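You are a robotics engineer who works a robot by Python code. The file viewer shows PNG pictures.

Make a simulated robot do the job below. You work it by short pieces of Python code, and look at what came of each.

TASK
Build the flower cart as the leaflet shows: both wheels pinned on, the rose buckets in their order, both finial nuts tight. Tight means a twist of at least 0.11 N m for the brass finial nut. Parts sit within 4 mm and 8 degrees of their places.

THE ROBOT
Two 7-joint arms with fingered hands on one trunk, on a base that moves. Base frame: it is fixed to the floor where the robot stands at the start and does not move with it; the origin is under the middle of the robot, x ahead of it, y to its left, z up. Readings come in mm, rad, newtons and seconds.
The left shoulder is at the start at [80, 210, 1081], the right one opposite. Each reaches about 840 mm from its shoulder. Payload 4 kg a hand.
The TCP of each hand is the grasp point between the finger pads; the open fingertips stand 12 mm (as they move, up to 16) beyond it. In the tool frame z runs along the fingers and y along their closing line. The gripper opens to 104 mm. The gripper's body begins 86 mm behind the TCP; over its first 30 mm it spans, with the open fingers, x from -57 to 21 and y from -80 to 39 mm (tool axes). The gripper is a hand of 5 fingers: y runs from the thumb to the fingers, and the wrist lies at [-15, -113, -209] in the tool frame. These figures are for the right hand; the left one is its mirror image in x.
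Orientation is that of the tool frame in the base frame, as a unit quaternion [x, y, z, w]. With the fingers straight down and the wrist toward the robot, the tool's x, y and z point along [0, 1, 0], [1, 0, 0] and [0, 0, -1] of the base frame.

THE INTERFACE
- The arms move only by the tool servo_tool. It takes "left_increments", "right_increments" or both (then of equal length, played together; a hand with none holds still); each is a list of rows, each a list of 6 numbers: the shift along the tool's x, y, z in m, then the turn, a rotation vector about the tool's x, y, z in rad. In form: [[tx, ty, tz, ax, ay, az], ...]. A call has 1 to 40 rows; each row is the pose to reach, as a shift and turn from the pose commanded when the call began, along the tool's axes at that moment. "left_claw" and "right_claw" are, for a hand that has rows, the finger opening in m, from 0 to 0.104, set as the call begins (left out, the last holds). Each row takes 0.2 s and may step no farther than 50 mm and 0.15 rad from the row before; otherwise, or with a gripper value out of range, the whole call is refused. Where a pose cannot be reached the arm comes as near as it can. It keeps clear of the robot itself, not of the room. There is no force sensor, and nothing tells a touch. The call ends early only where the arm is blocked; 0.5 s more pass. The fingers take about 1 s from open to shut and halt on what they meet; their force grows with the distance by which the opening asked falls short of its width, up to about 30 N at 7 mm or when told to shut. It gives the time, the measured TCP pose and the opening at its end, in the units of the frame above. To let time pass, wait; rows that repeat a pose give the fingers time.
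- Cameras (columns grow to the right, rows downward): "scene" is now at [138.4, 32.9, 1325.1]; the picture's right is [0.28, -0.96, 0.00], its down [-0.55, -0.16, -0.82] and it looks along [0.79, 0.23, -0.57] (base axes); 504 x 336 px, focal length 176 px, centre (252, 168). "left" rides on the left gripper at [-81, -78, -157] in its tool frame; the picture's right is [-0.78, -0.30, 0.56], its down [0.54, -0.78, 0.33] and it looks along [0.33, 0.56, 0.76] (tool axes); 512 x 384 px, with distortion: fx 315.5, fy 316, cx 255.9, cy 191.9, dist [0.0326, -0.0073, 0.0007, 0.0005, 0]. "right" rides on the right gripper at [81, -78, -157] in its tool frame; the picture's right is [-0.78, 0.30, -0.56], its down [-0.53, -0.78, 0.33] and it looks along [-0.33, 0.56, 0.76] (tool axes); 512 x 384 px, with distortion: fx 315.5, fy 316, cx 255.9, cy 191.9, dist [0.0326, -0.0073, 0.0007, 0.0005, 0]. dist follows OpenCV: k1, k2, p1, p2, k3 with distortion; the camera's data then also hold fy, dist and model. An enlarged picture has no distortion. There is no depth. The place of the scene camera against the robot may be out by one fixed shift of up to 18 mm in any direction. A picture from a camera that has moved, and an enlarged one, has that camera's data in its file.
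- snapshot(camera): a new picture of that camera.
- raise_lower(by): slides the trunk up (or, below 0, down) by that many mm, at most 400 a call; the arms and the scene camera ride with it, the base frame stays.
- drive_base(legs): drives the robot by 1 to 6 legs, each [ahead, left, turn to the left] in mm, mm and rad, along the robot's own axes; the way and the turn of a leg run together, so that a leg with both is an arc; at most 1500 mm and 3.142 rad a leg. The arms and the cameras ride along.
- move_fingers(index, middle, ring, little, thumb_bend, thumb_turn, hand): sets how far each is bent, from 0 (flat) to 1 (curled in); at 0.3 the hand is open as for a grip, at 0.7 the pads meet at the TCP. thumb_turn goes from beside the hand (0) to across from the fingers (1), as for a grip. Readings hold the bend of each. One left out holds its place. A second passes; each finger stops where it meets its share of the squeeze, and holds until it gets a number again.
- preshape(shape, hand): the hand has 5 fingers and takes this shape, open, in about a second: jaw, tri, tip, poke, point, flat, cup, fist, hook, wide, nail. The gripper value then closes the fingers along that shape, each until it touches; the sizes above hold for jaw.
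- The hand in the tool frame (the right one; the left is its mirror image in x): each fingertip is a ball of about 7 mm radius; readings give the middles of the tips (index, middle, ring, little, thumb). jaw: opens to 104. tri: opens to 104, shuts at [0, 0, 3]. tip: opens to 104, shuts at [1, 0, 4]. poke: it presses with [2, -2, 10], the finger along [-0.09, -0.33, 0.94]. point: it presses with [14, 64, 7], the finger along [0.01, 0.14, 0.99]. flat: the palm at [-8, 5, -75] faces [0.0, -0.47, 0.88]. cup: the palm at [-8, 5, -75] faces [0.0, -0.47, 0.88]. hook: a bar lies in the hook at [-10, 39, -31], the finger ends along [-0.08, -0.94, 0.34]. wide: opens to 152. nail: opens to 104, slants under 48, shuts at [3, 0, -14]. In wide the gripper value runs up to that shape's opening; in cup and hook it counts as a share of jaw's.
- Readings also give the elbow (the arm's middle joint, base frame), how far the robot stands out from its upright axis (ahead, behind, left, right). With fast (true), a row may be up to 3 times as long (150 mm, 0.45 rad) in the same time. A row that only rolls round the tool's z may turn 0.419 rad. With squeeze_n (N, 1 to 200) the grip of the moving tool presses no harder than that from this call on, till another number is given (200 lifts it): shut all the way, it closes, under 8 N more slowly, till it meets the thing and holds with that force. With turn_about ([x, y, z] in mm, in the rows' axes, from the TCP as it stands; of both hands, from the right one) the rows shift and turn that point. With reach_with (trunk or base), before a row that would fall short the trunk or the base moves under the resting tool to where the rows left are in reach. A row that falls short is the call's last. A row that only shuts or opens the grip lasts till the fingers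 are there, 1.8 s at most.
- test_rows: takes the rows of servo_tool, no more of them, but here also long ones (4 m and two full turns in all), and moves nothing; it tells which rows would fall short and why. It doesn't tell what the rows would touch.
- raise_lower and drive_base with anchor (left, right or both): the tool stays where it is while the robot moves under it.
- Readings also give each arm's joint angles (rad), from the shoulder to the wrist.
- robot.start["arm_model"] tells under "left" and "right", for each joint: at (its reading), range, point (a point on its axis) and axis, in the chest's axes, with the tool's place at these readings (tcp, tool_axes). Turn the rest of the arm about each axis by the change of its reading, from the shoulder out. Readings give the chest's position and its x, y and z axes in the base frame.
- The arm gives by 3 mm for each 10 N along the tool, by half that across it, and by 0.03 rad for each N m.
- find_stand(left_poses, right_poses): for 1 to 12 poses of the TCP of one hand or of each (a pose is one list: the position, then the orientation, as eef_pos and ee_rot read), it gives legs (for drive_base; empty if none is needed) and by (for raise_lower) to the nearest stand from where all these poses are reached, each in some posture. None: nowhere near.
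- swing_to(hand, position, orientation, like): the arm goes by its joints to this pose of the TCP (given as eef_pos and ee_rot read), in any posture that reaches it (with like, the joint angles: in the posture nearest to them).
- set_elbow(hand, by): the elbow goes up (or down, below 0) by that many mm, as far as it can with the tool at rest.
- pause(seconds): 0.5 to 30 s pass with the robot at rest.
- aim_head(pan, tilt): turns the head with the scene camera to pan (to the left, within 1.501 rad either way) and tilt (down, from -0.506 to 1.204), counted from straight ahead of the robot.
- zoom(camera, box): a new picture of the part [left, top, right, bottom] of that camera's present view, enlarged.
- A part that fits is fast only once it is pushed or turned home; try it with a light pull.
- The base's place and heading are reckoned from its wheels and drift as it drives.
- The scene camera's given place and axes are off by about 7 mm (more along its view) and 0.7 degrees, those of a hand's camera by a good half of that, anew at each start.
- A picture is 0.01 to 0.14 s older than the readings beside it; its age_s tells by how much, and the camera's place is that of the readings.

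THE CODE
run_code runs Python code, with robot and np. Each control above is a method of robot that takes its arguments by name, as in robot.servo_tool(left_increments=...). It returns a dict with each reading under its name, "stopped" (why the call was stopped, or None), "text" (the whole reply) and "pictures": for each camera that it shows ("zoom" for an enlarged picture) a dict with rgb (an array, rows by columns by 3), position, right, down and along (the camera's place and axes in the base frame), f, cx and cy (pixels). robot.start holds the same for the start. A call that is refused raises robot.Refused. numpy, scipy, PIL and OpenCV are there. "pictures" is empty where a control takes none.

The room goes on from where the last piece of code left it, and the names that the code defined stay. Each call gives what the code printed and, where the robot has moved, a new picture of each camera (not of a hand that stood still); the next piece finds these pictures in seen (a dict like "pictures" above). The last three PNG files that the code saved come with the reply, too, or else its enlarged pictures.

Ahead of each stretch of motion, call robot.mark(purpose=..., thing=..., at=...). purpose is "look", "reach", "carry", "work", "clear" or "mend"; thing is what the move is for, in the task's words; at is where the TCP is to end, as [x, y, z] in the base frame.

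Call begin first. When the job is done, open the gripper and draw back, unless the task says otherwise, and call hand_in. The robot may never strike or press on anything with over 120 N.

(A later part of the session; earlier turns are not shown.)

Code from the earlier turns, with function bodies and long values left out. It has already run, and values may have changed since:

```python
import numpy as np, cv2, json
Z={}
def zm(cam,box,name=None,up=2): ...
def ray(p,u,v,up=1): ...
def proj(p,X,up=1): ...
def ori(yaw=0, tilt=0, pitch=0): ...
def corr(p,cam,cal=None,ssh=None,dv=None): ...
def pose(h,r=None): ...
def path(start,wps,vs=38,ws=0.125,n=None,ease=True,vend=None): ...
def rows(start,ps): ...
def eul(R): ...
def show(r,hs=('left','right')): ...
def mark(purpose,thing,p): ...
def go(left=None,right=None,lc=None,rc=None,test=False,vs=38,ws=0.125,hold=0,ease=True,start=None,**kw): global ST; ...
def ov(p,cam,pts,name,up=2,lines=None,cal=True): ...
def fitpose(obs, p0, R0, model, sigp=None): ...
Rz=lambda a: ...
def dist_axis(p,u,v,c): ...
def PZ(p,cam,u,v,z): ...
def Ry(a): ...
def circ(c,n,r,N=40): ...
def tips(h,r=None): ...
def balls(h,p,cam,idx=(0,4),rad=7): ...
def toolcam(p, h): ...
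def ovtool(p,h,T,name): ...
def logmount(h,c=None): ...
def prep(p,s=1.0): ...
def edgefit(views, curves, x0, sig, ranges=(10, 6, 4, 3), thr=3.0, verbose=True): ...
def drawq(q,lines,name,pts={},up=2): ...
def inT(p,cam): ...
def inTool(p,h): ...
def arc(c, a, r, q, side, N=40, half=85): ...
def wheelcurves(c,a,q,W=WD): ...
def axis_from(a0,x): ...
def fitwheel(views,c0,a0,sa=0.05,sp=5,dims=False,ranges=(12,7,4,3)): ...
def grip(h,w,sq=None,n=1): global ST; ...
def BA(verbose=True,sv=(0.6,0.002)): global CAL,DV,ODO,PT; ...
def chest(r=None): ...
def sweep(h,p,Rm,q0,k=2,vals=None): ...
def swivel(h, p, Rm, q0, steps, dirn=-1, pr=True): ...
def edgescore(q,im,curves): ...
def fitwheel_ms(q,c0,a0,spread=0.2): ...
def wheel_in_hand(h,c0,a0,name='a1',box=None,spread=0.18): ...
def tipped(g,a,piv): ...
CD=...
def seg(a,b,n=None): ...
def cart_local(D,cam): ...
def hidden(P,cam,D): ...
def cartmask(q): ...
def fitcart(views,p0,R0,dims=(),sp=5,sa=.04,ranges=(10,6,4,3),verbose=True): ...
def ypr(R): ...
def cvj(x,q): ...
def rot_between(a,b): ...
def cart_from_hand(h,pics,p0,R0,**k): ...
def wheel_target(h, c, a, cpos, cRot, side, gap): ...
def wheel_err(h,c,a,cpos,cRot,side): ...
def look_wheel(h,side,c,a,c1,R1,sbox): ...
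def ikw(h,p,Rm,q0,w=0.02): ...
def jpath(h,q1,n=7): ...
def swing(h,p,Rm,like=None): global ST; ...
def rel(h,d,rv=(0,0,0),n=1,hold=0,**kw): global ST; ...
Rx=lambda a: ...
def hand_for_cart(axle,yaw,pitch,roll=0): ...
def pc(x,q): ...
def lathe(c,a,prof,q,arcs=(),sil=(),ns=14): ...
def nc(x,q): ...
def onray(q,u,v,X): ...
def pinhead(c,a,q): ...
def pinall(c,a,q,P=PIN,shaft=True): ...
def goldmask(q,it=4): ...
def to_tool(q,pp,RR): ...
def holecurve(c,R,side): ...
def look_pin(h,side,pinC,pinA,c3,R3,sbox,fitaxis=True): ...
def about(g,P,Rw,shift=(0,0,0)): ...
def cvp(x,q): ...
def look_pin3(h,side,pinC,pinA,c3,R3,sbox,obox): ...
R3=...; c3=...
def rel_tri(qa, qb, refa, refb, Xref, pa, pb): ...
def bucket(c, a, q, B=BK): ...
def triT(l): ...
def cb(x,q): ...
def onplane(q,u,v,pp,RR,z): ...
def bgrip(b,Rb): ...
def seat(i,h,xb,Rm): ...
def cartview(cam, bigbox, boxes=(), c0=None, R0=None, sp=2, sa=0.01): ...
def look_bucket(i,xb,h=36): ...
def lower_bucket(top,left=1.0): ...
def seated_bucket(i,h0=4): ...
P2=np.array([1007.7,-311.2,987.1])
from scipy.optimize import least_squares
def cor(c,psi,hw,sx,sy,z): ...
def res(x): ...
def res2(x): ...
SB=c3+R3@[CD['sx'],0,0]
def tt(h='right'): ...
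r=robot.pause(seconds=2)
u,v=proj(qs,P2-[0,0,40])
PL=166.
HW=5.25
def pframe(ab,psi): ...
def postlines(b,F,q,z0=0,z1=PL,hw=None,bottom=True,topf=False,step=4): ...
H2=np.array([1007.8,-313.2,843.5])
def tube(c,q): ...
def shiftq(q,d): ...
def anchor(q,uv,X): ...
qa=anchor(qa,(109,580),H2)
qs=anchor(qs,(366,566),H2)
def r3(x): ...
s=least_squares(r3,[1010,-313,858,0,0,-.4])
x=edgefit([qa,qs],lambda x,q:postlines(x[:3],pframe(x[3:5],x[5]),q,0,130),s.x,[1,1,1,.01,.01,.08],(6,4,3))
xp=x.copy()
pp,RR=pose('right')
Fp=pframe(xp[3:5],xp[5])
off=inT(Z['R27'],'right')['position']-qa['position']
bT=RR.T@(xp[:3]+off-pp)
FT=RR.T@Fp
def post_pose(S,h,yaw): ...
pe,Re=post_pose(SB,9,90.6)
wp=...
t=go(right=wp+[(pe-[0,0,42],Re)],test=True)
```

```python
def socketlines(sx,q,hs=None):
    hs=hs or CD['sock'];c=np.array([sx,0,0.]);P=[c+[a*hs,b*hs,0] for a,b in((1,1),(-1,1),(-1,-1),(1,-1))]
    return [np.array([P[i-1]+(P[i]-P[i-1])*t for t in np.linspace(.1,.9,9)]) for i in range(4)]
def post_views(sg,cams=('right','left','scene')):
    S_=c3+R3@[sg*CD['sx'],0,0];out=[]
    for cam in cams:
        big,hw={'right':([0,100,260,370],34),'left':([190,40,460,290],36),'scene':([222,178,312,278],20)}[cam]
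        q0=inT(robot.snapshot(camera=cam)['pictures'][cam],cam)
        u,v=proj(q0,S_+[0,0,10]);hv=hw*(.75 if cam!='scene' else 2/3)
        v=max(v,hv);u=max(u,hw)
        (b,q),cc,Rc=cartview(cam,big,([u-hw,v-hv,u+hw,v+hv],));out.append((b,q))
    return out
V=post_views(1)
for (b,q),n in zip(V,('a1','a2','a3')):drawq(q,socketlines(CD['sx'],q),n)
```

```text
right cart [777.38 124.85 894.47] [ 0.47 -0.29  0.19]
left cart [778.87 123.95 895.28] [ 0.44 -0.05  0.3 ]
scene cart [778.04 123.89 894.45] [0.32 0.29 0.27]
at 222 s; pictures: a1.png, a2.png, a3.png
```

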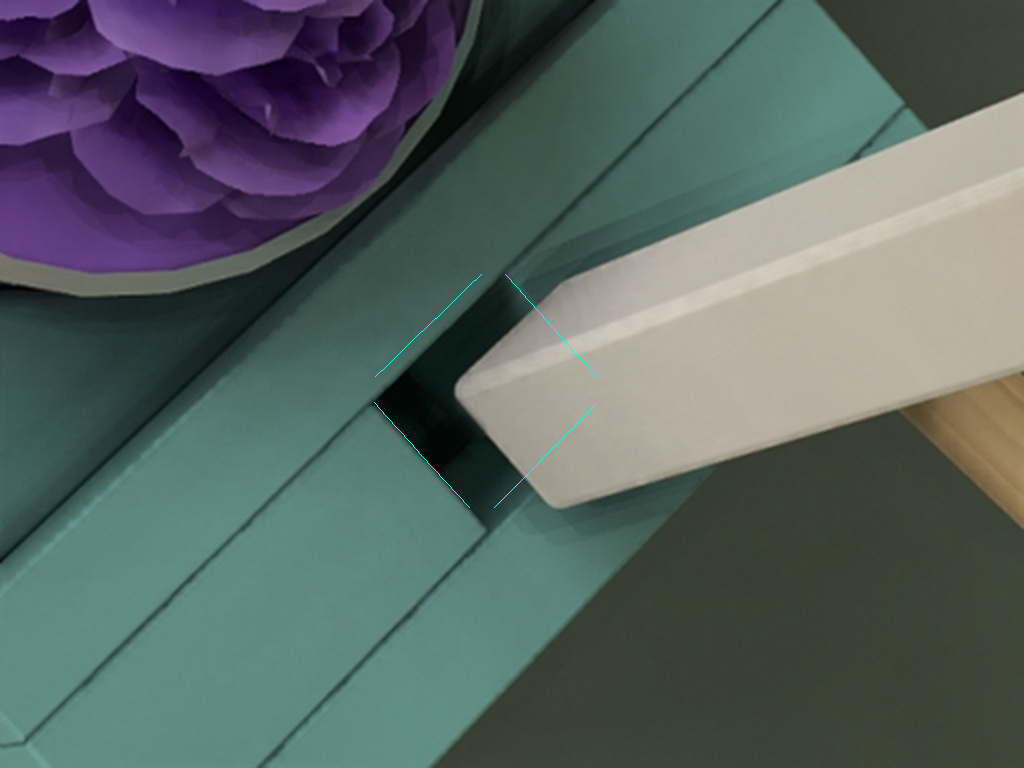

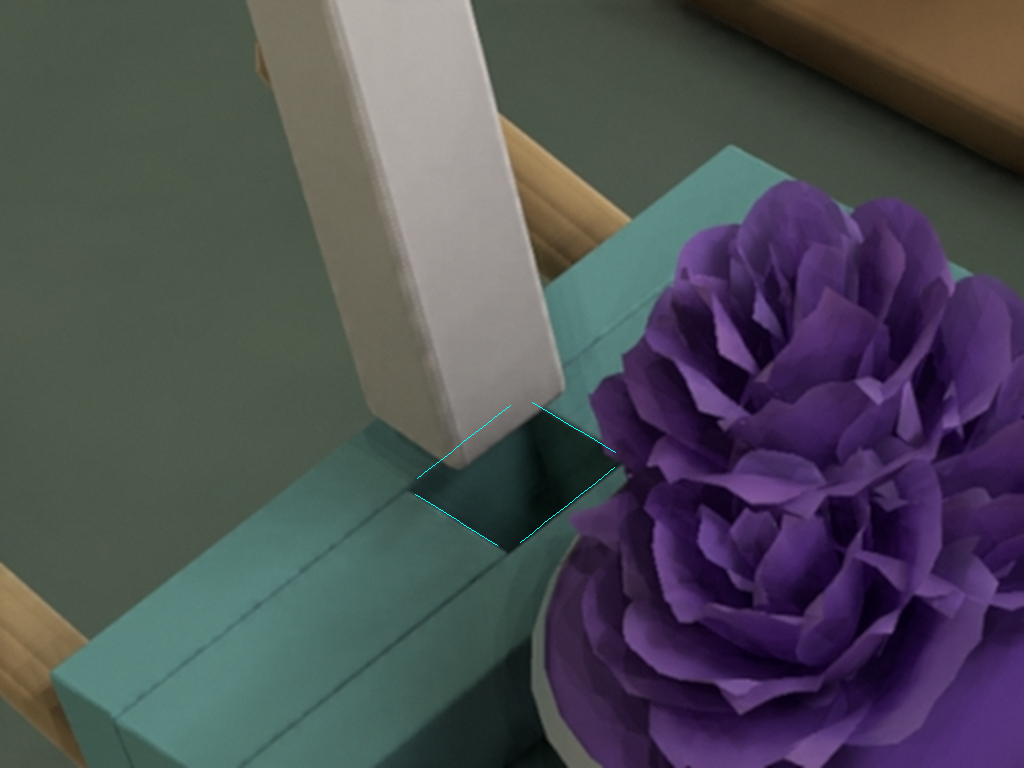

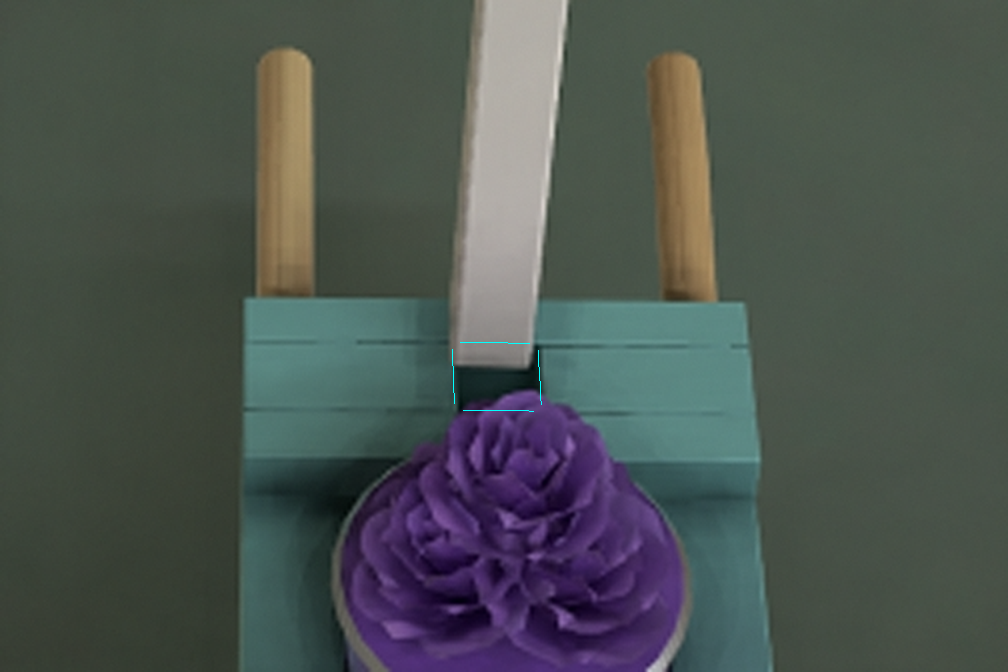

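```python
def anchorN(q,pairs):
    s=least_squares(lambda d:np.r_[np.concatenate([proj(shiftq(q,d),X,2)-uv for X,uv in pairs]),d*2],np.zeros(3));return shiftq(q,s.x),s.x
sx=CD['sx'];hs=CD['sock']
def SC(a,b,sg=1):return np.array([sg*sx+a*hs,b*hs,0])
A=[anchorN(V[0][1],[(SC(-1,-1),(372,405)),(SC(1,-1),(487,532)),(SC(-1,1),(503,277))]),anchorN(V[1][1],[(SC(-1,1),(507,553)),(SC(1,1),(411,490))]),anchorN(V[2][1],[(SC(1,-1),(541,346)),(SC(-1,1),(459,409))])]
print([a[1] for a in A]);Q=[a[0] for a in A];QB=[shiftq(V[i][0],A[i][1]) for i in range(3)]
obs=[(0,-1,-1,(452,389)),(0,1,-1,(556,511)),(0,-1,1,(561,281)),(1,-1,1,(457,471)),(1,1,1,(372,412)),(1,-1,-1,(566,390)),(2,-1,1,(453,366)),(2,-1,-1,(531,367))]
s=least_squares(lambda x:np.r_[np.concatenate([proj(Q[i],x[:3]+pframe(x[3:5],x[5])@[a*HW,b*HW,0],2)-uv for i,a,b,uv in obs]),(x[3:5]-[0,-.08])*100],[sx,0,9,0,-.08,0]);print(s.x-[sx,0,0,0,0,0],np.round(s.fun,1))
f=lambda x,q:postlines(x[:3],pframe(x[3:5],x[5]),q,0,60,hw=x[6],step=2)
x=edgefit(Q,f,np.r_[s.x,HW],[.7,.7,.7,.03,.03,.05,.2],(14,8,5,3));print(x-[sx,0,0,0,0,0,0],np.degrees(x[3:6]))
for q,n in zip(Q,('a1','a2','a3')):drawq(q,socketlines(sx,q)+f(x,q),n)
xp=x.copy()
```

```text
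[array([-1.11,  0.09,  0.37]), array([-0.05,  0.17,  0.3 ]), array([0.05, 0.5 , 0.08])]
[ 1.42  1.39  7.08 -0.01 -0.04 -0.  ] [-2.   3.5 -1.  -1.   6.8 -2.9  3.7 -0.9 -2.5  0.8  2.1  1.5  2.  -1.3  0.8  0.6 -0.5  4.4]
edges 278 inliers 225 med 0.36
[ 1.42  1.31  7.15 -0.02 -0.    0.06  5.16] [-1.18 -0.05  3.38]
at 222 s; pictures: a1.png, a2.png, a3.png
```

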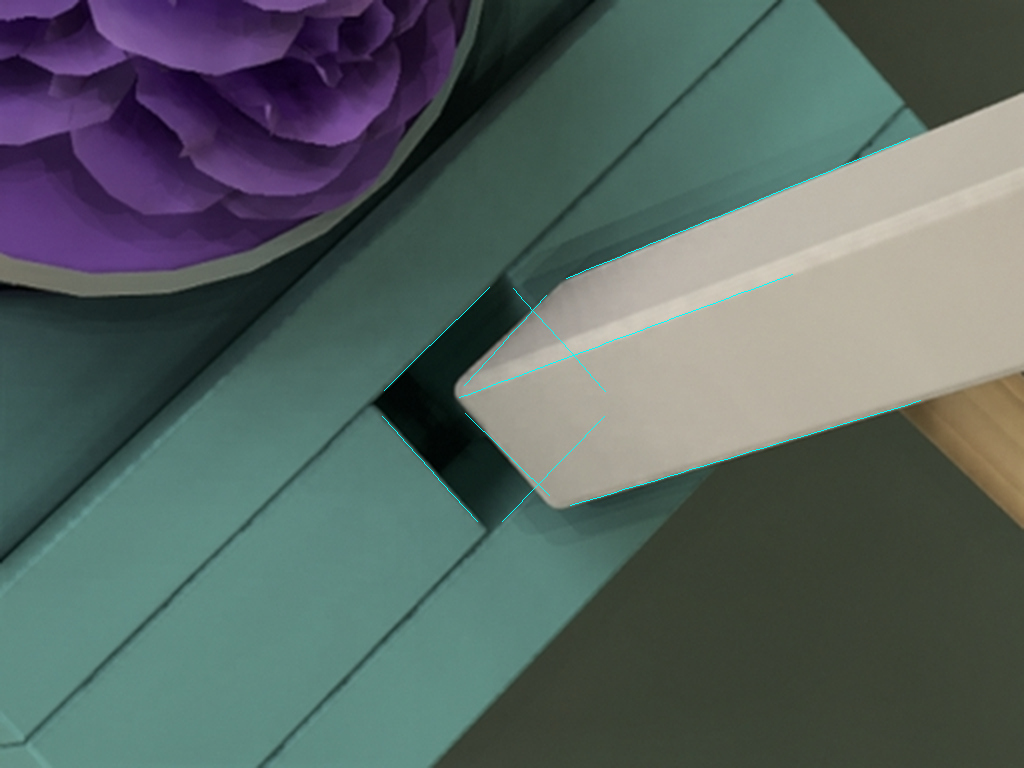

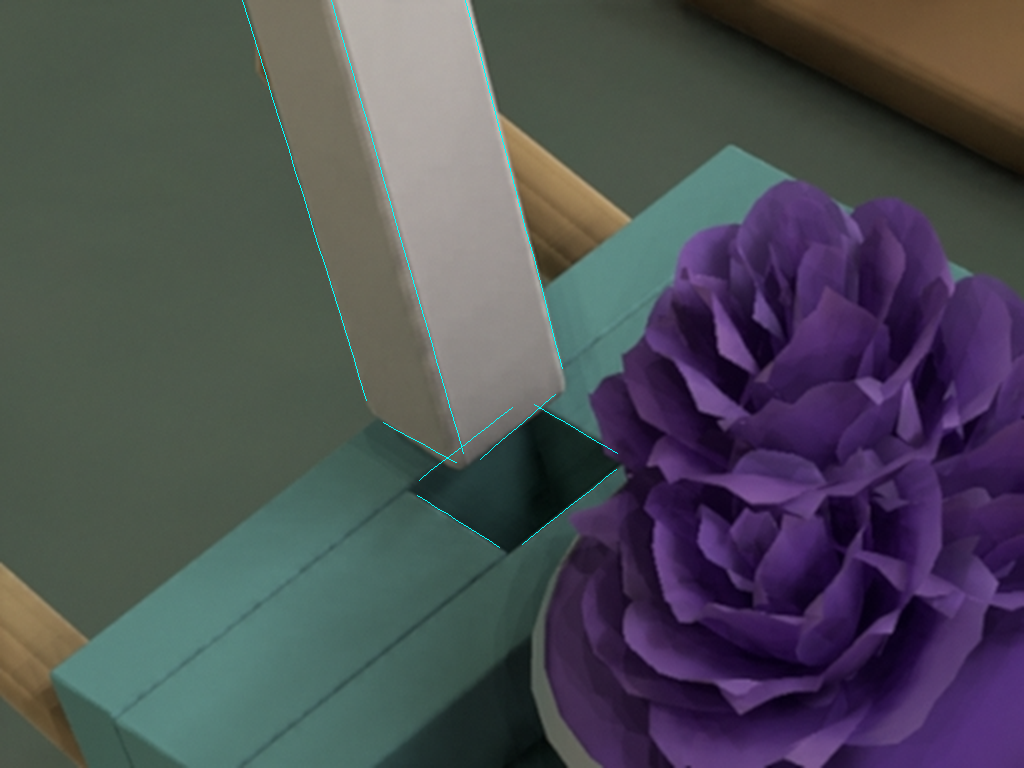

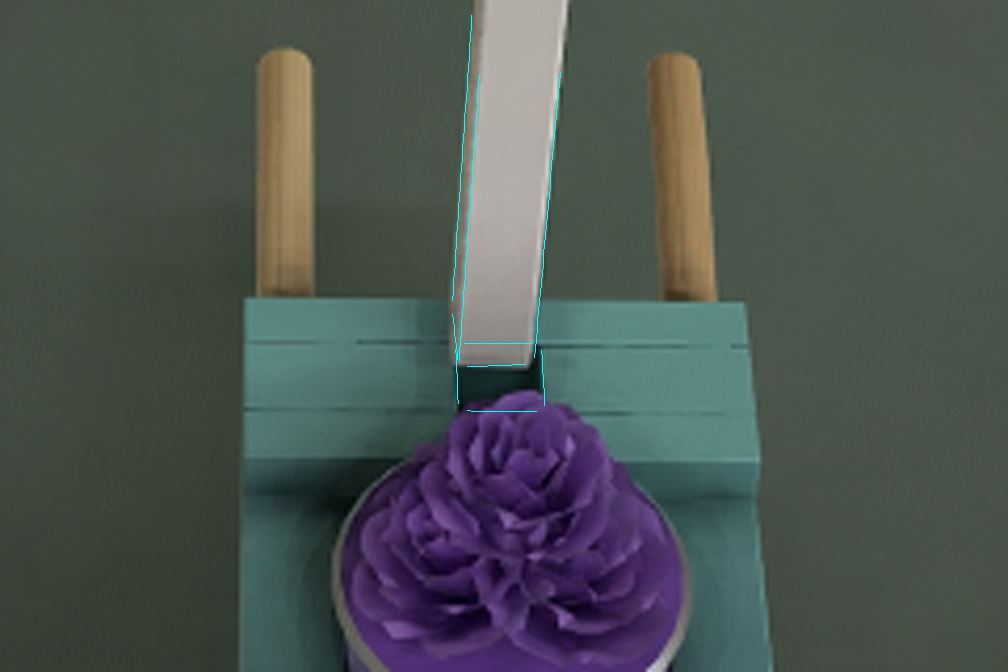

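```python
AO=[a[1] for a in A]
def post_meas(sg,x0,AO,draw=True,cams=('right','left','scene'),z0=0):
    V=post_views(sg,cams);Q=[shiftq(V[i][1],AO[i]) for i in range(len(cams))]
    f=lambda x,q:postlines(x[:3],pframe(x[3:5],x[5]),q,z0,60,hw=5.2,step=2,bottom=(z0==0))
    x=edgefit(Q,f,x0,[1,1,1,.02,.02,.02],(16,10,6,4,3));print('foot',x[:3]-[sg*sx,0,0],'lean/yaw',np.degrees(x[3:6]))
    if draw:
        for q,n in zip(Q,('a1','a2','a3')):drawq(q,socketlines(sg*sx,q)+f(x,q),n)
    return x,Q
g=pose('right');d=R3@np.array([-1.4,-1.3,-5.0])
g1=about(g,g[0]+g[1]@bT,Rz(np.radians(-1.2)) if abs(Rz(1)[0,0]-np.cos(1))<1e-6 else Rz(-1.2),d)
go(right=[(g1[0],g1[1],3)],hold=1);print(tt())
xp,Q=post_meas(1,np.array([sx,0,2.1,-.02,0,0.01]),AO)
```

```text
4 rows
right [ 862.1  123.7 1056.8] [110.   -0.8  -0.1] w 2.8 q [ 0.26  1.49 -0.92  1.02  1.74 -1.79 -1.08] elb [ 708. -149. 1120.]
  err [-0.2 -0.5 -2.1] [-0.11  0.12  0.58]
[[8.6, 2.3, 3.9], [-7.5, 7.2, 3.2], [0.2, -12.1, 3.6]]
right cart [776.75 124.77 893.73] [ 0.33 -0.31 -0.05]
left cart [778.88 124.01 895.3 ] [ 0.45 -0.05  0.28]
scene cart [778.09 123.89 894.42] [0.31 0.28 0.31]
edges 286 inliers 216 med 0.47
foot [-0.66  0.13  1.47] lean/yaw [-0.85 -0.05  2.03]
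at 224 s; pictures: scene, right, a1.png, a2.png, a3.png
```

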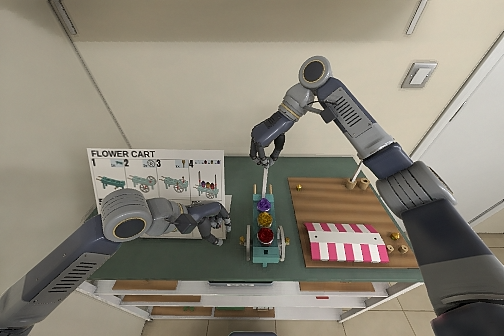

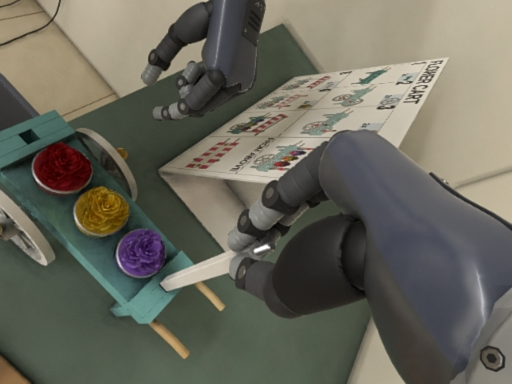

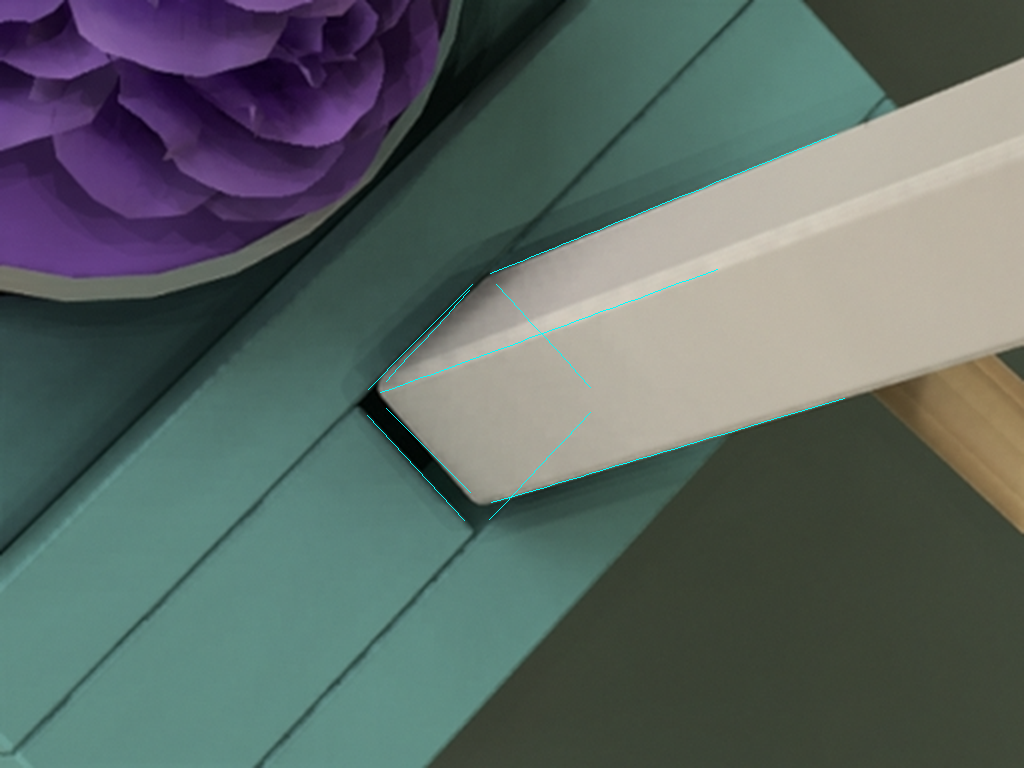

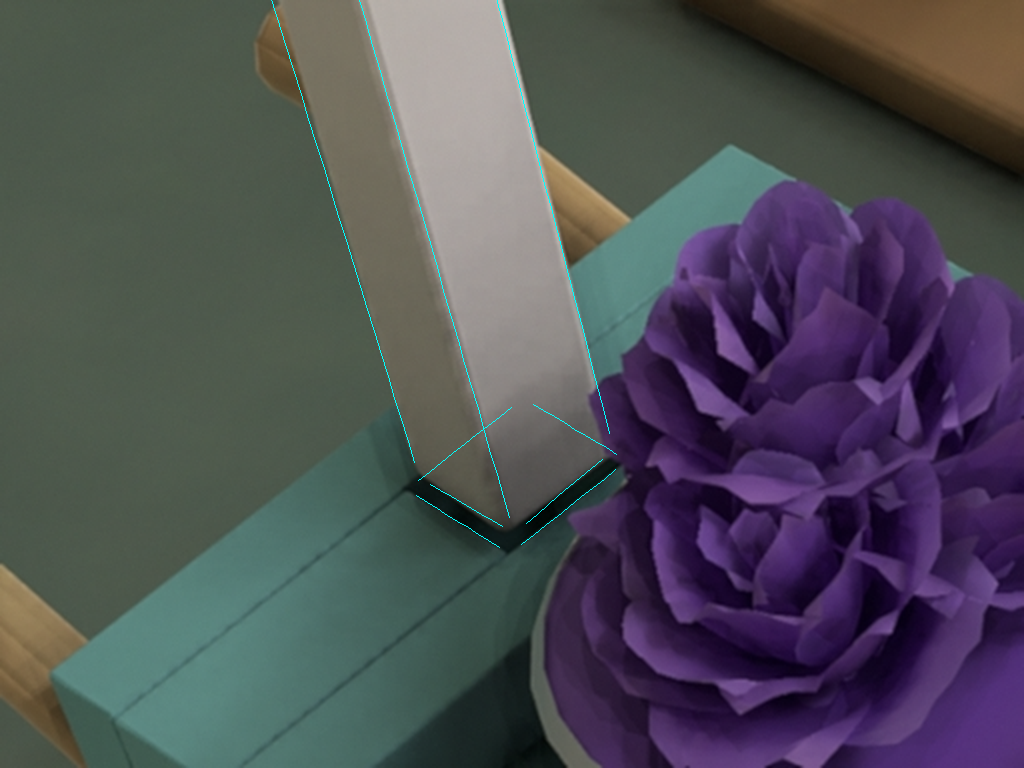

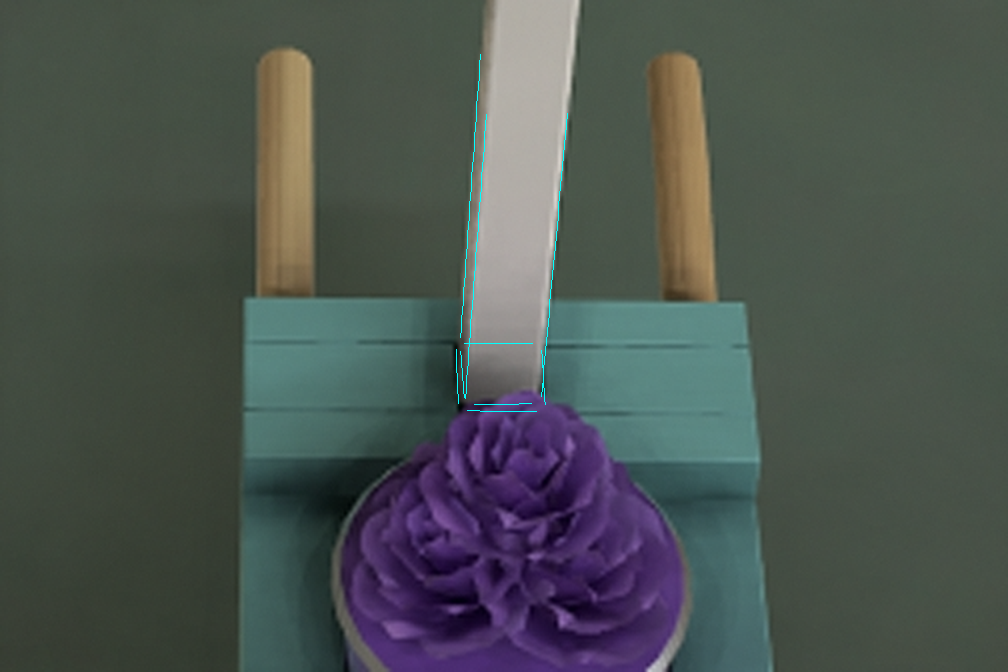

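```python
g=pose('right')
go(right=[(g[0]+[.7,-.1,-.3],g[1],3),(g[0]+[.8,-.1,-6.5],g[1],2.2)],ease=False,hold=1);print(tt())
xp,Q=post_meas(1,np.array([sx,0,0,-.015,0,0.02]),AO,z0=3)
```

```text
4 rows
right [ 862.   122.9 1052. ] [110.   -0.9  -0.1] w 2.9 q [ 0.27  1.48 -0.93  1.02  1.74 -1.78 -1.08] elb [ 709. -148. 1118.]
  err [-0.9 -0.6  1.7] [-0.   -0.11 -0.  ]
[[8.6, 2.3, 3.9], [-8.7, 8.1, 4.0], [0.2, -12.1, 3.6]]
right cart [777.48 124.4  896.08] [ 0.38  0.23 -0.11]
left cart [778.88 124.07 895.29] [ 0.4  -0.05  0.31]
scene cart [778.24 123.92 894.11] [0.28 0.24 0.31]
edges 221 inliers 193 med 0.25
foot [-0.89  0.47 -0.  ] lean/yaw [-1.44 -0.22  0.45]
at 225 s; pictures: scene, right, a1.png, a2.png, a3.png
```

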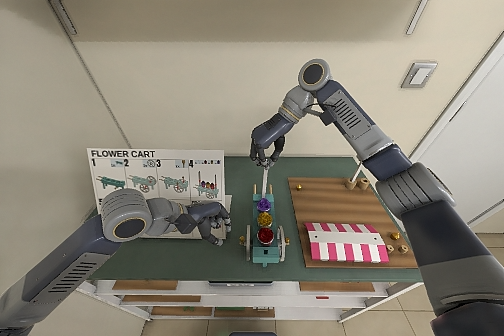

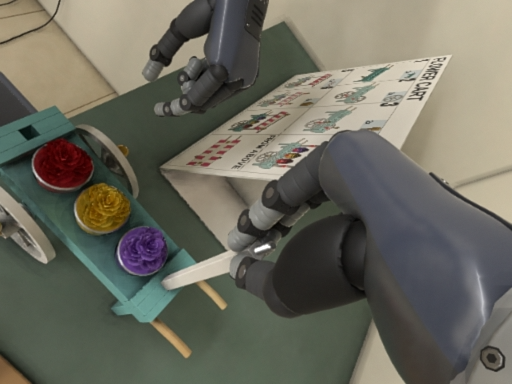

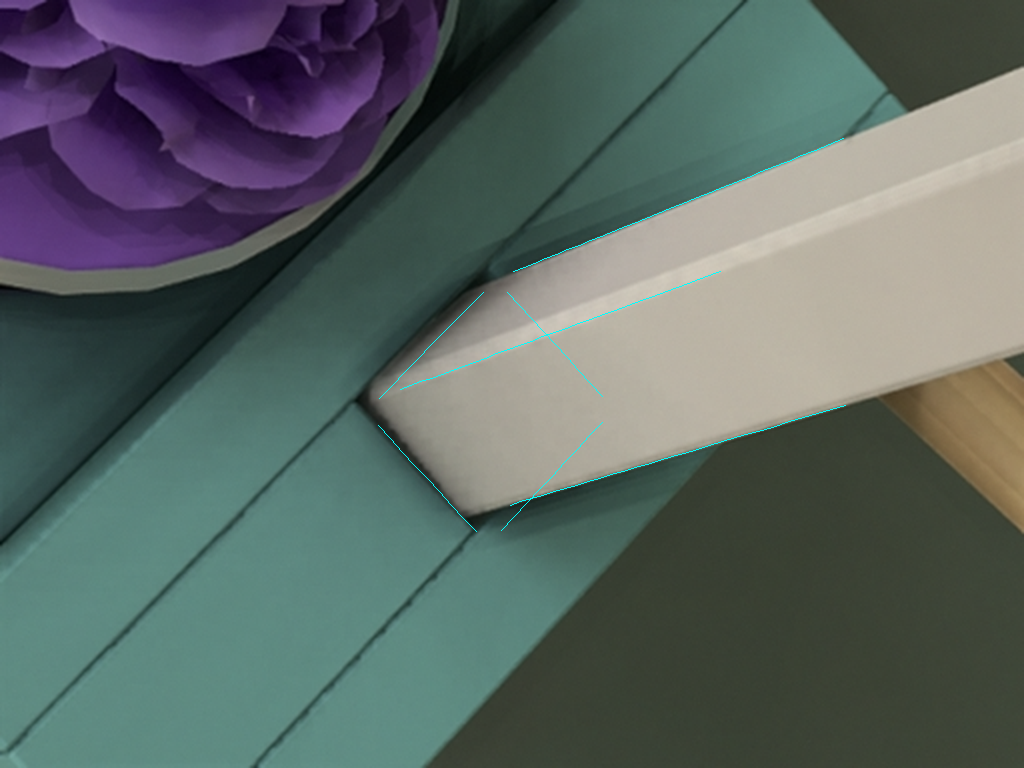

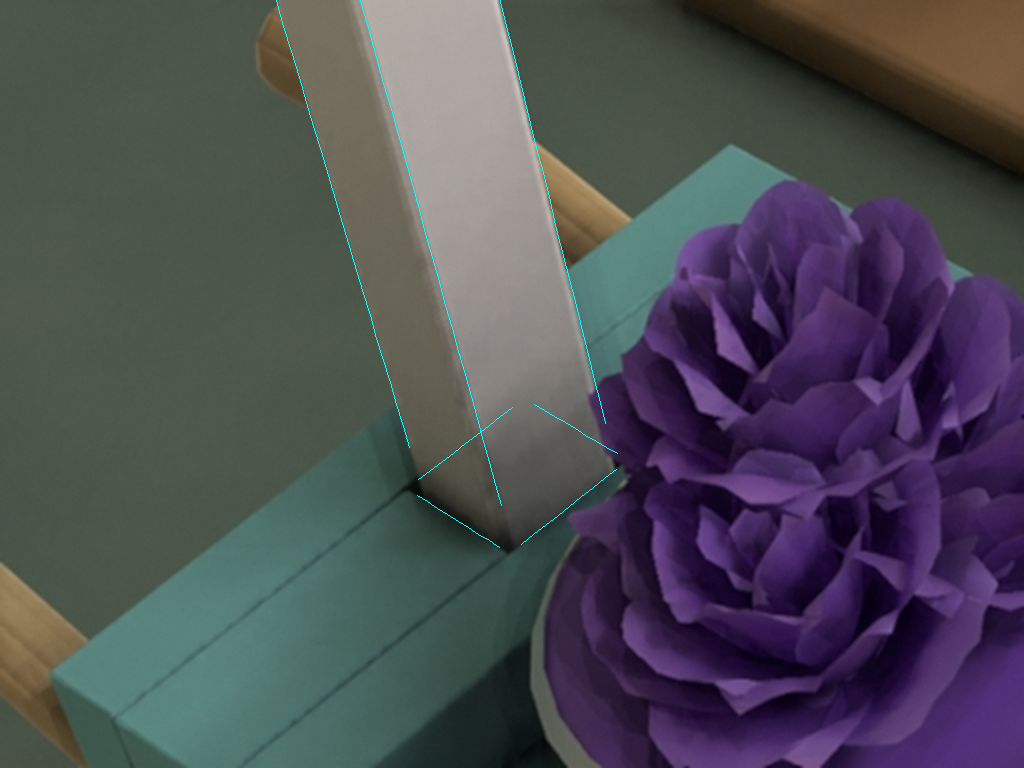

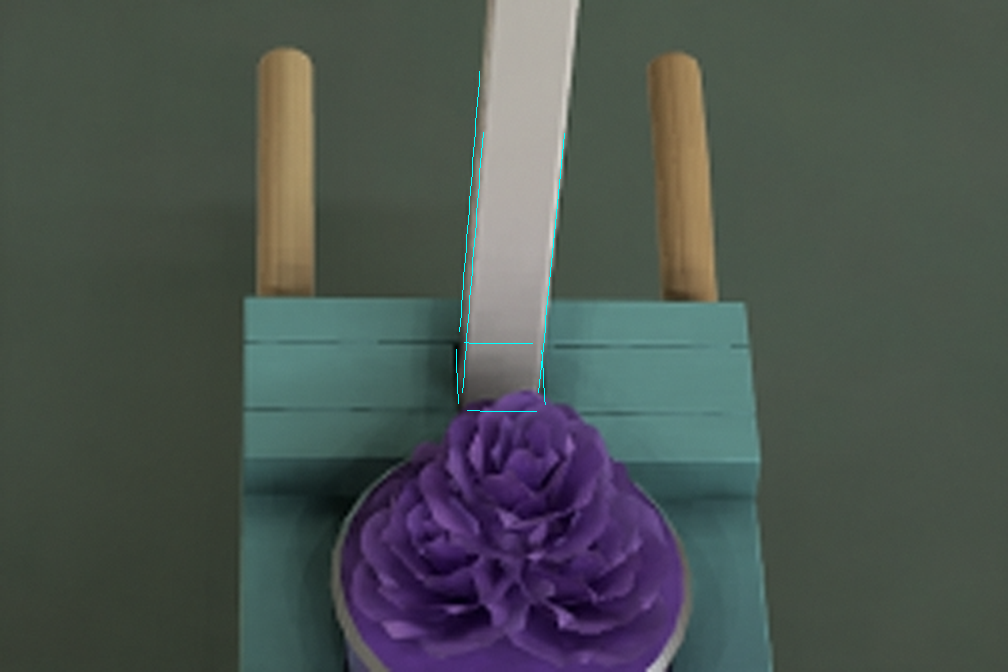

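```python
g=pose('right')
go(right=[(g[0]+[3,.3,-6],g[1],4),(g[0]+[3.5,.3,-21],g[1],4)],ease=False,hold=1);print(tt())
def stud_z(cam='scene'):
    pp,RR=pose('right');q0=inT(robot.snapshot(camera=cam)['pictures'][cam],cam);u,v=proj(q0,pp-[0,0,50])
    return zm(cam,[u-60,v-40,u+60,v+40],'a2')
Z['R28']=zm('right',[140,200,290,312],'a1');stud_z()
V=post_views(1,('left',));drawq(shiftq(V[0][1],AO[1]),socketlines(sx,V[0][1]),'a3')
```

```text
6 rows
right [ 866.1  124.1 1030.5] [110.   -0.9  -0.1] w 3.0 q [ 0.28  1.44 -0.96  1.03  1.74 -1.74 -1.11] elb [ 706. -149. 1112.]
  err [ 0.6  0.9 -0.5] [0. 0. 0.]
[[8.6, 0.8, 3.4], [-8.7, 8.1, 4.0], [0.2, -12.1, 3.6]]
left cart [779.02 124.56 895.16] [ 0.16 -0.08  0.19]
at 226 s; pictures: scene, right, a1.png, a2.png, a3.png
```

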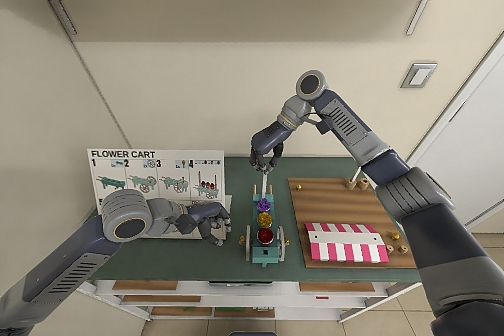

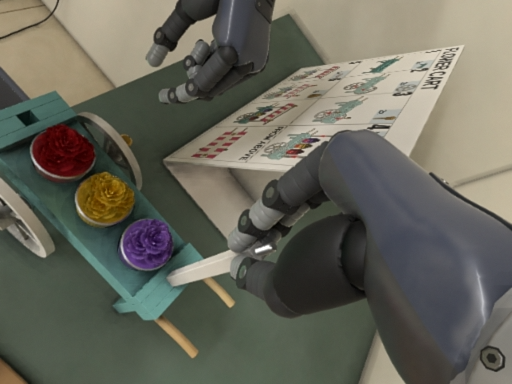

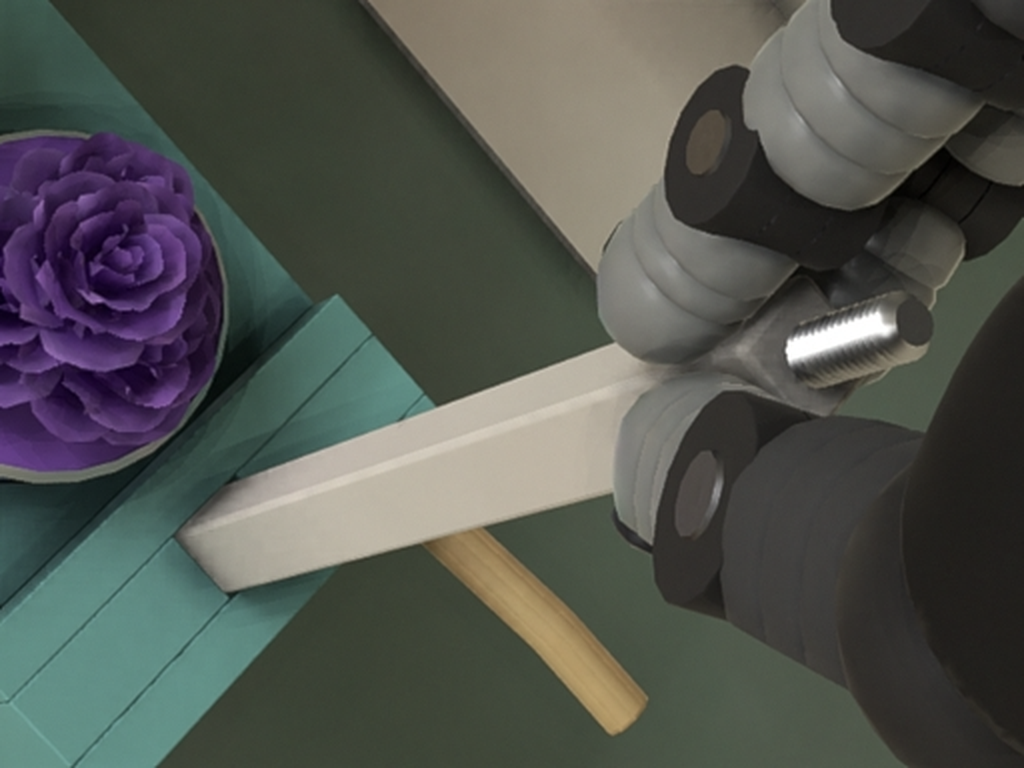

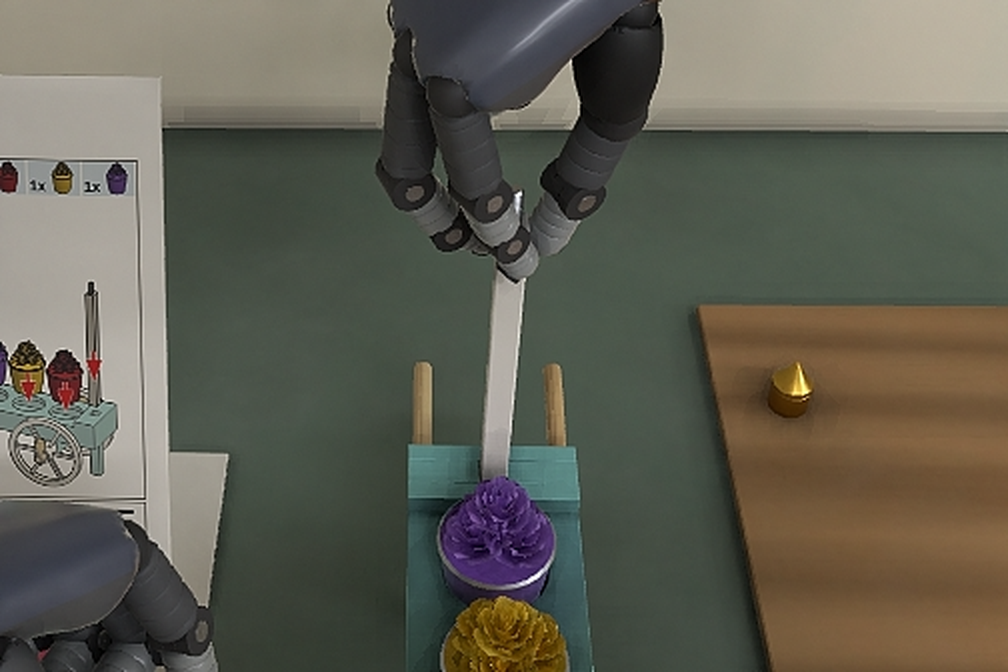

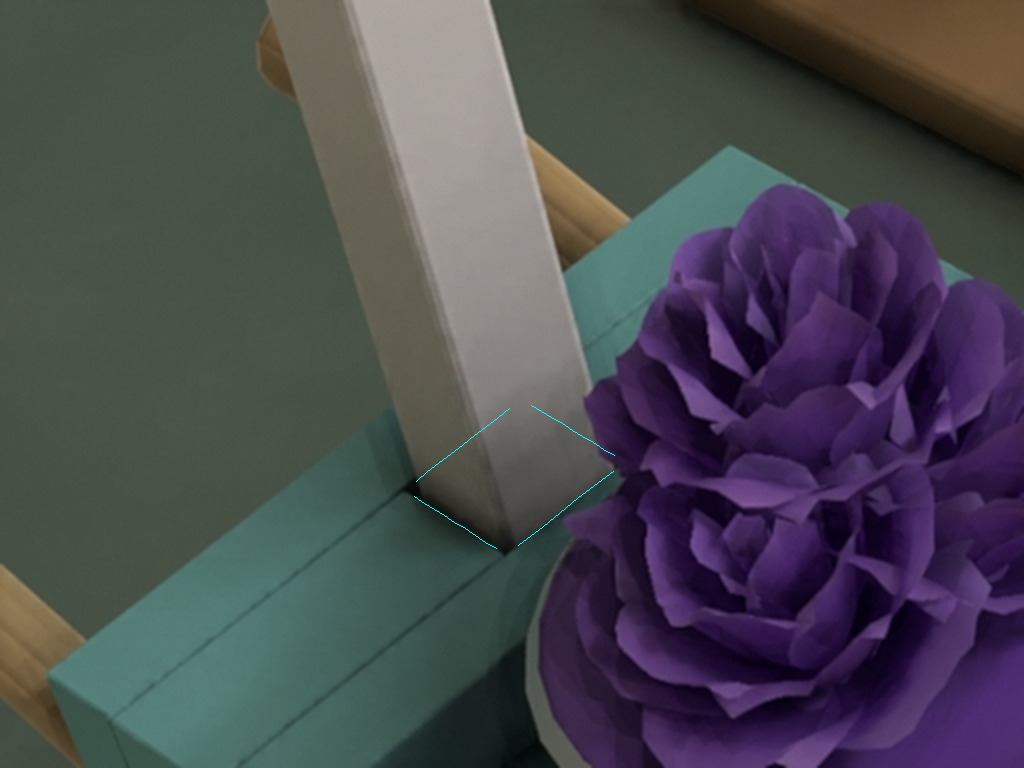

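```python
mark('work','post',pose('right')[0]-[0,0,7])
def cartz(cam='right',big=[0,80,260,370]):
    pp,RR=pose('right');_,cc,Rc=cartview(cam,big,());return Rc.T@(pp+RR@bT-cc)
print(cartz())
g=pose('right')
go(right=[(g[0]+[0,-.3,-7],g[1],2)],ease=False,hold=1);print(tt())
Z['R29']=zm('right',[140,200,290,312],'a1')
print(cartz())
```

```text
right cart [776.62 124.9  894.51] [ 0.12 -0.16 -0.  ]
[ 93.93  -1.41 -24.78]
4 rows
right [ 865.1  122.6 1026.7] [110.  -1.  -0.] w 3.5 q [ 0.28  1.43 -0.97  1.03  1.73 -1.74 -1.12] elb [ 704. -150. 1106.]
  err [-1.  -1.2  3.2] [ 0.11 -0.    0.  ]
[[8.6, 0.8, 3.4], [-7.9, 8.2, 4.2], [-0.0, -12.2, 2.0]]
right cart [779.31 124.13 896.37] [ 0.06 -0.26 -0.09]
[ 90.19  -1.69 -30.58]
at 228 s; pictures: scene, right, a1.png
```

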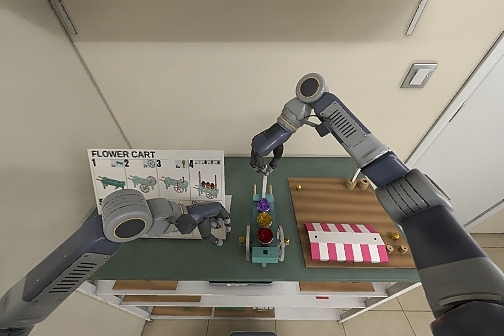

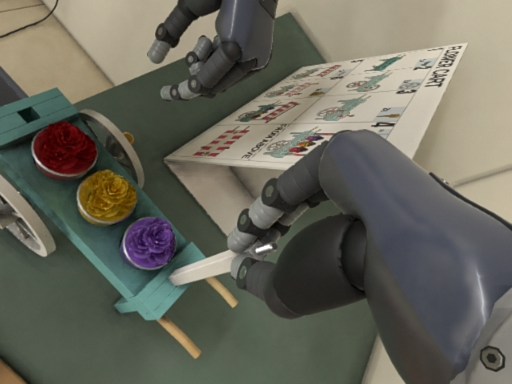

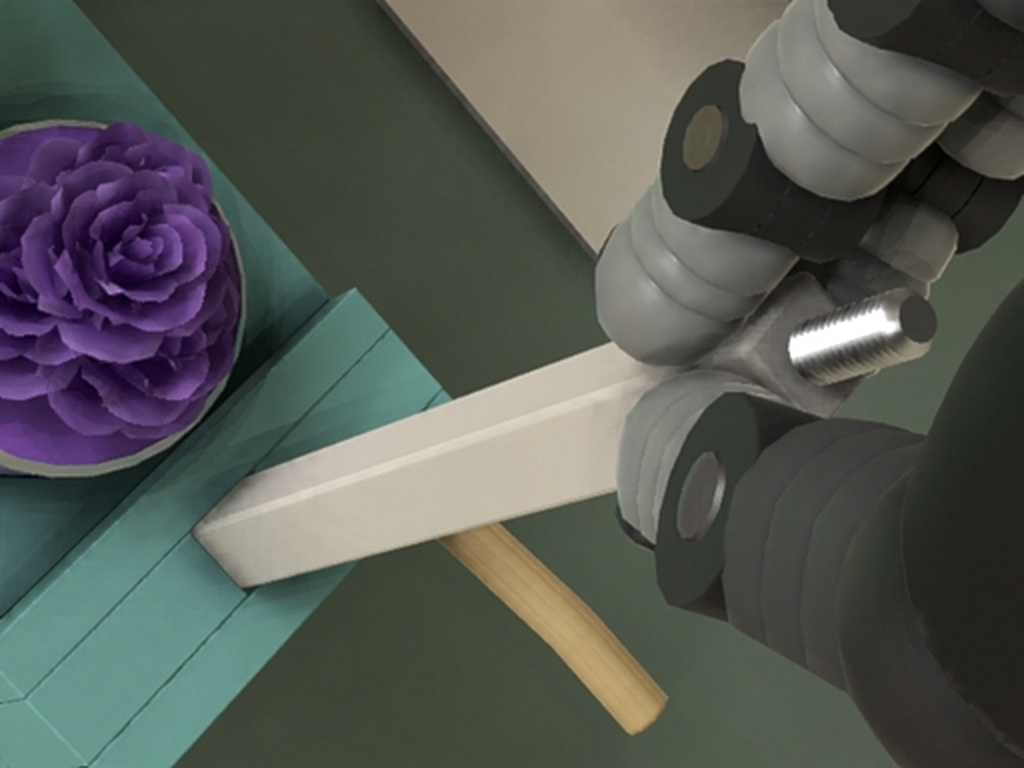

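```python
g=pose('right')
go(right=[(g[0]+[0,0,-3],g[1],1.5)],ease=False,hold=1);print(tt())
Z['R30']=zm('right',[140,200,290,312],'a1')
print(cartz())
```

```text
2 rows
right [ 866.1  123.8 1024.5] [109.9  -1.    0.1] w 4.7 q [ 0.28  1.42 -0.97  1.03  1.72 -1.74 -1.12] elb [ 701. -152. 1104.]
  err [1.  1.2 0.8] [ 0.12 -0.   -0.11]
[[8.0, 0.3, 2.1], [-8.4, 8.6, 3.9], [-1.5, -12.2, 1.7]]
right cart [777.28 125.8  895.4 ] [ 0.15 -0.12 -0.15]
[ 93.25  -1.95 -31.6 ]
at 229 s; pictures: scene, a1.png
```

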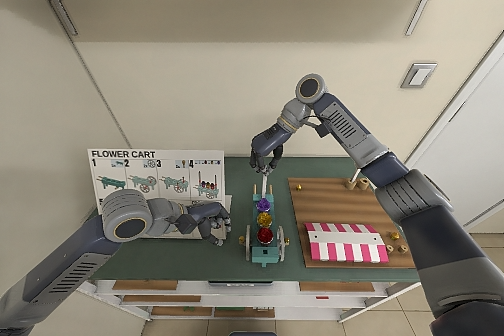

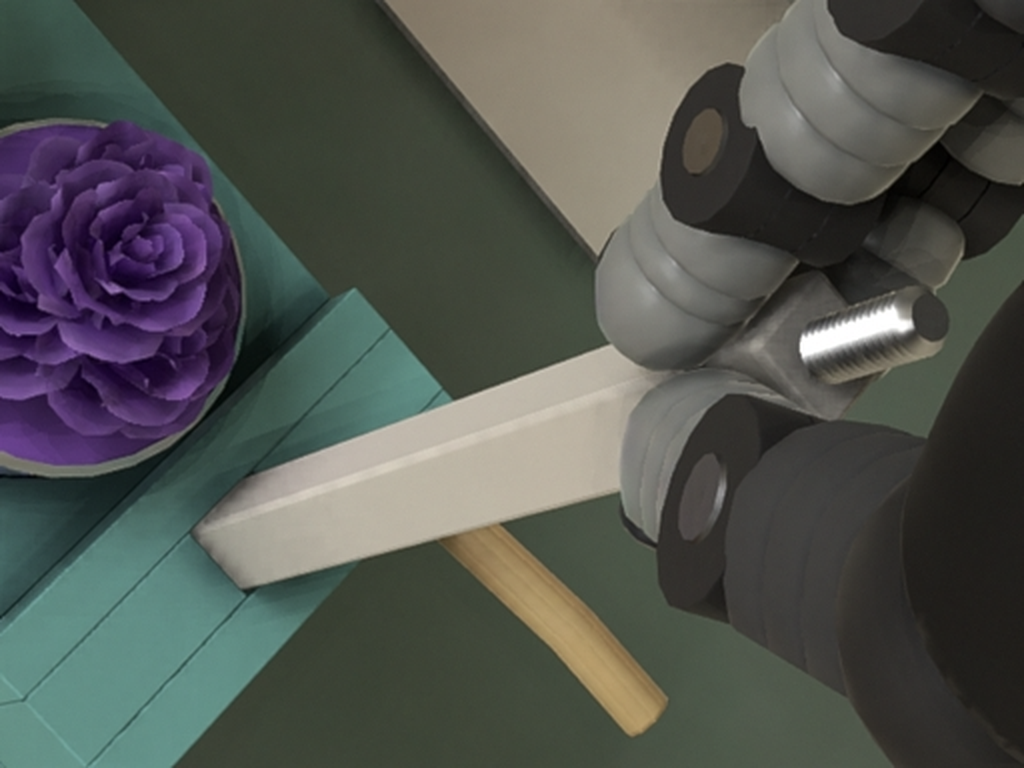

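```python
g=pose('right')
mark('clear','post',g[0]+[0,0,48])
go(right=[(g[0]+[0,0,1.5],g[1])],ease=False,rc=26,hold=1)
go(right=[(g[0]+[0,0,20],g[1],10),(g[0]+[0,0,50],g[1],16)],ease=False)
Z['R31']=zm('right',[140,200,290,312],'a1')
ST=robot.preshape(shape='tip',hand='right')
P1=np.array([1007.1,-257.3,988.])
wp=[(np.array([900,-20,1075.]),ori(70)),(P1+[-20,35,50],ori(10)),(P1+[1.5,0,28],ori(0.6),14)]
t=go(right=wp+[(P1+[1.5,0,-22],ori(0))],test=True);print(t['text'][:40])
if 'every row' in t['text']:
    mark('reach','post',P1+[0,0,-20])
    go(right=wp,rc=30)
    Z['R32']=zm('right',[125,225,245,315],'a2')
    qs=inT(robot.snapshot(camera='scene')['pictures']['scene'],'scene');u,v=proj(qs,P1)
    Z['S32']=zm('scene',[u-24,v-16,u+24,v+16],'a3');print(tt())
```

```text
1 rows
right [ 865.9  124.6 1021.9] [110.   -0.8  -0.1] w 17.4 q [ 0.28  1.42 -0.97  1.03  1.72 -1.74 -1.12] elb [ 704. -150. 1103.]
  err [-0.2  0.7 -4.1] [-0.23  0.12  0.11]
5 rows
right [ 866.9  122.3 1076.2] [109.4  -0.7  -0. ] w 25.9 q [ 0.25  1.53 -0.91  0.97  1.75 -1.81 -1.07] elb [ 710. -142. 1135.]
  err [ 0.8 -1.5  1.7] [-0.22  0.24 -0.51]
21 rows: every row is in reach
right fingertips at the last pose, as now bent (base frame): [[1082.0, 185.0, 963.0], [1030.0, 152.0, 1011.0], [1032.0, 136.0, 1020.0], [1036.0, 124.0, 1027.0], [975.0, 138.0, 963.0]]
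every row is in reach
right fingertips a
19 rows
right [1011.5 -256.6 1015.2] [0.8 0.4 0.7] w 30.3 q [ 0.83  1.45 -1.01  0.92  1.14 -1.27 -0.03] elb [ 610. -287. 1113.]
  err [ 2.9  0.7 -0.8] [ 0.45 -0.67  0.18]
[[0.2, 22.3, 3.8], [-9.5, -4.1, -48.0], [-0.2, -23.0, 2.2]]
at 237 s; pictures: scene, right, a1.png, a2.png, a3.png
```

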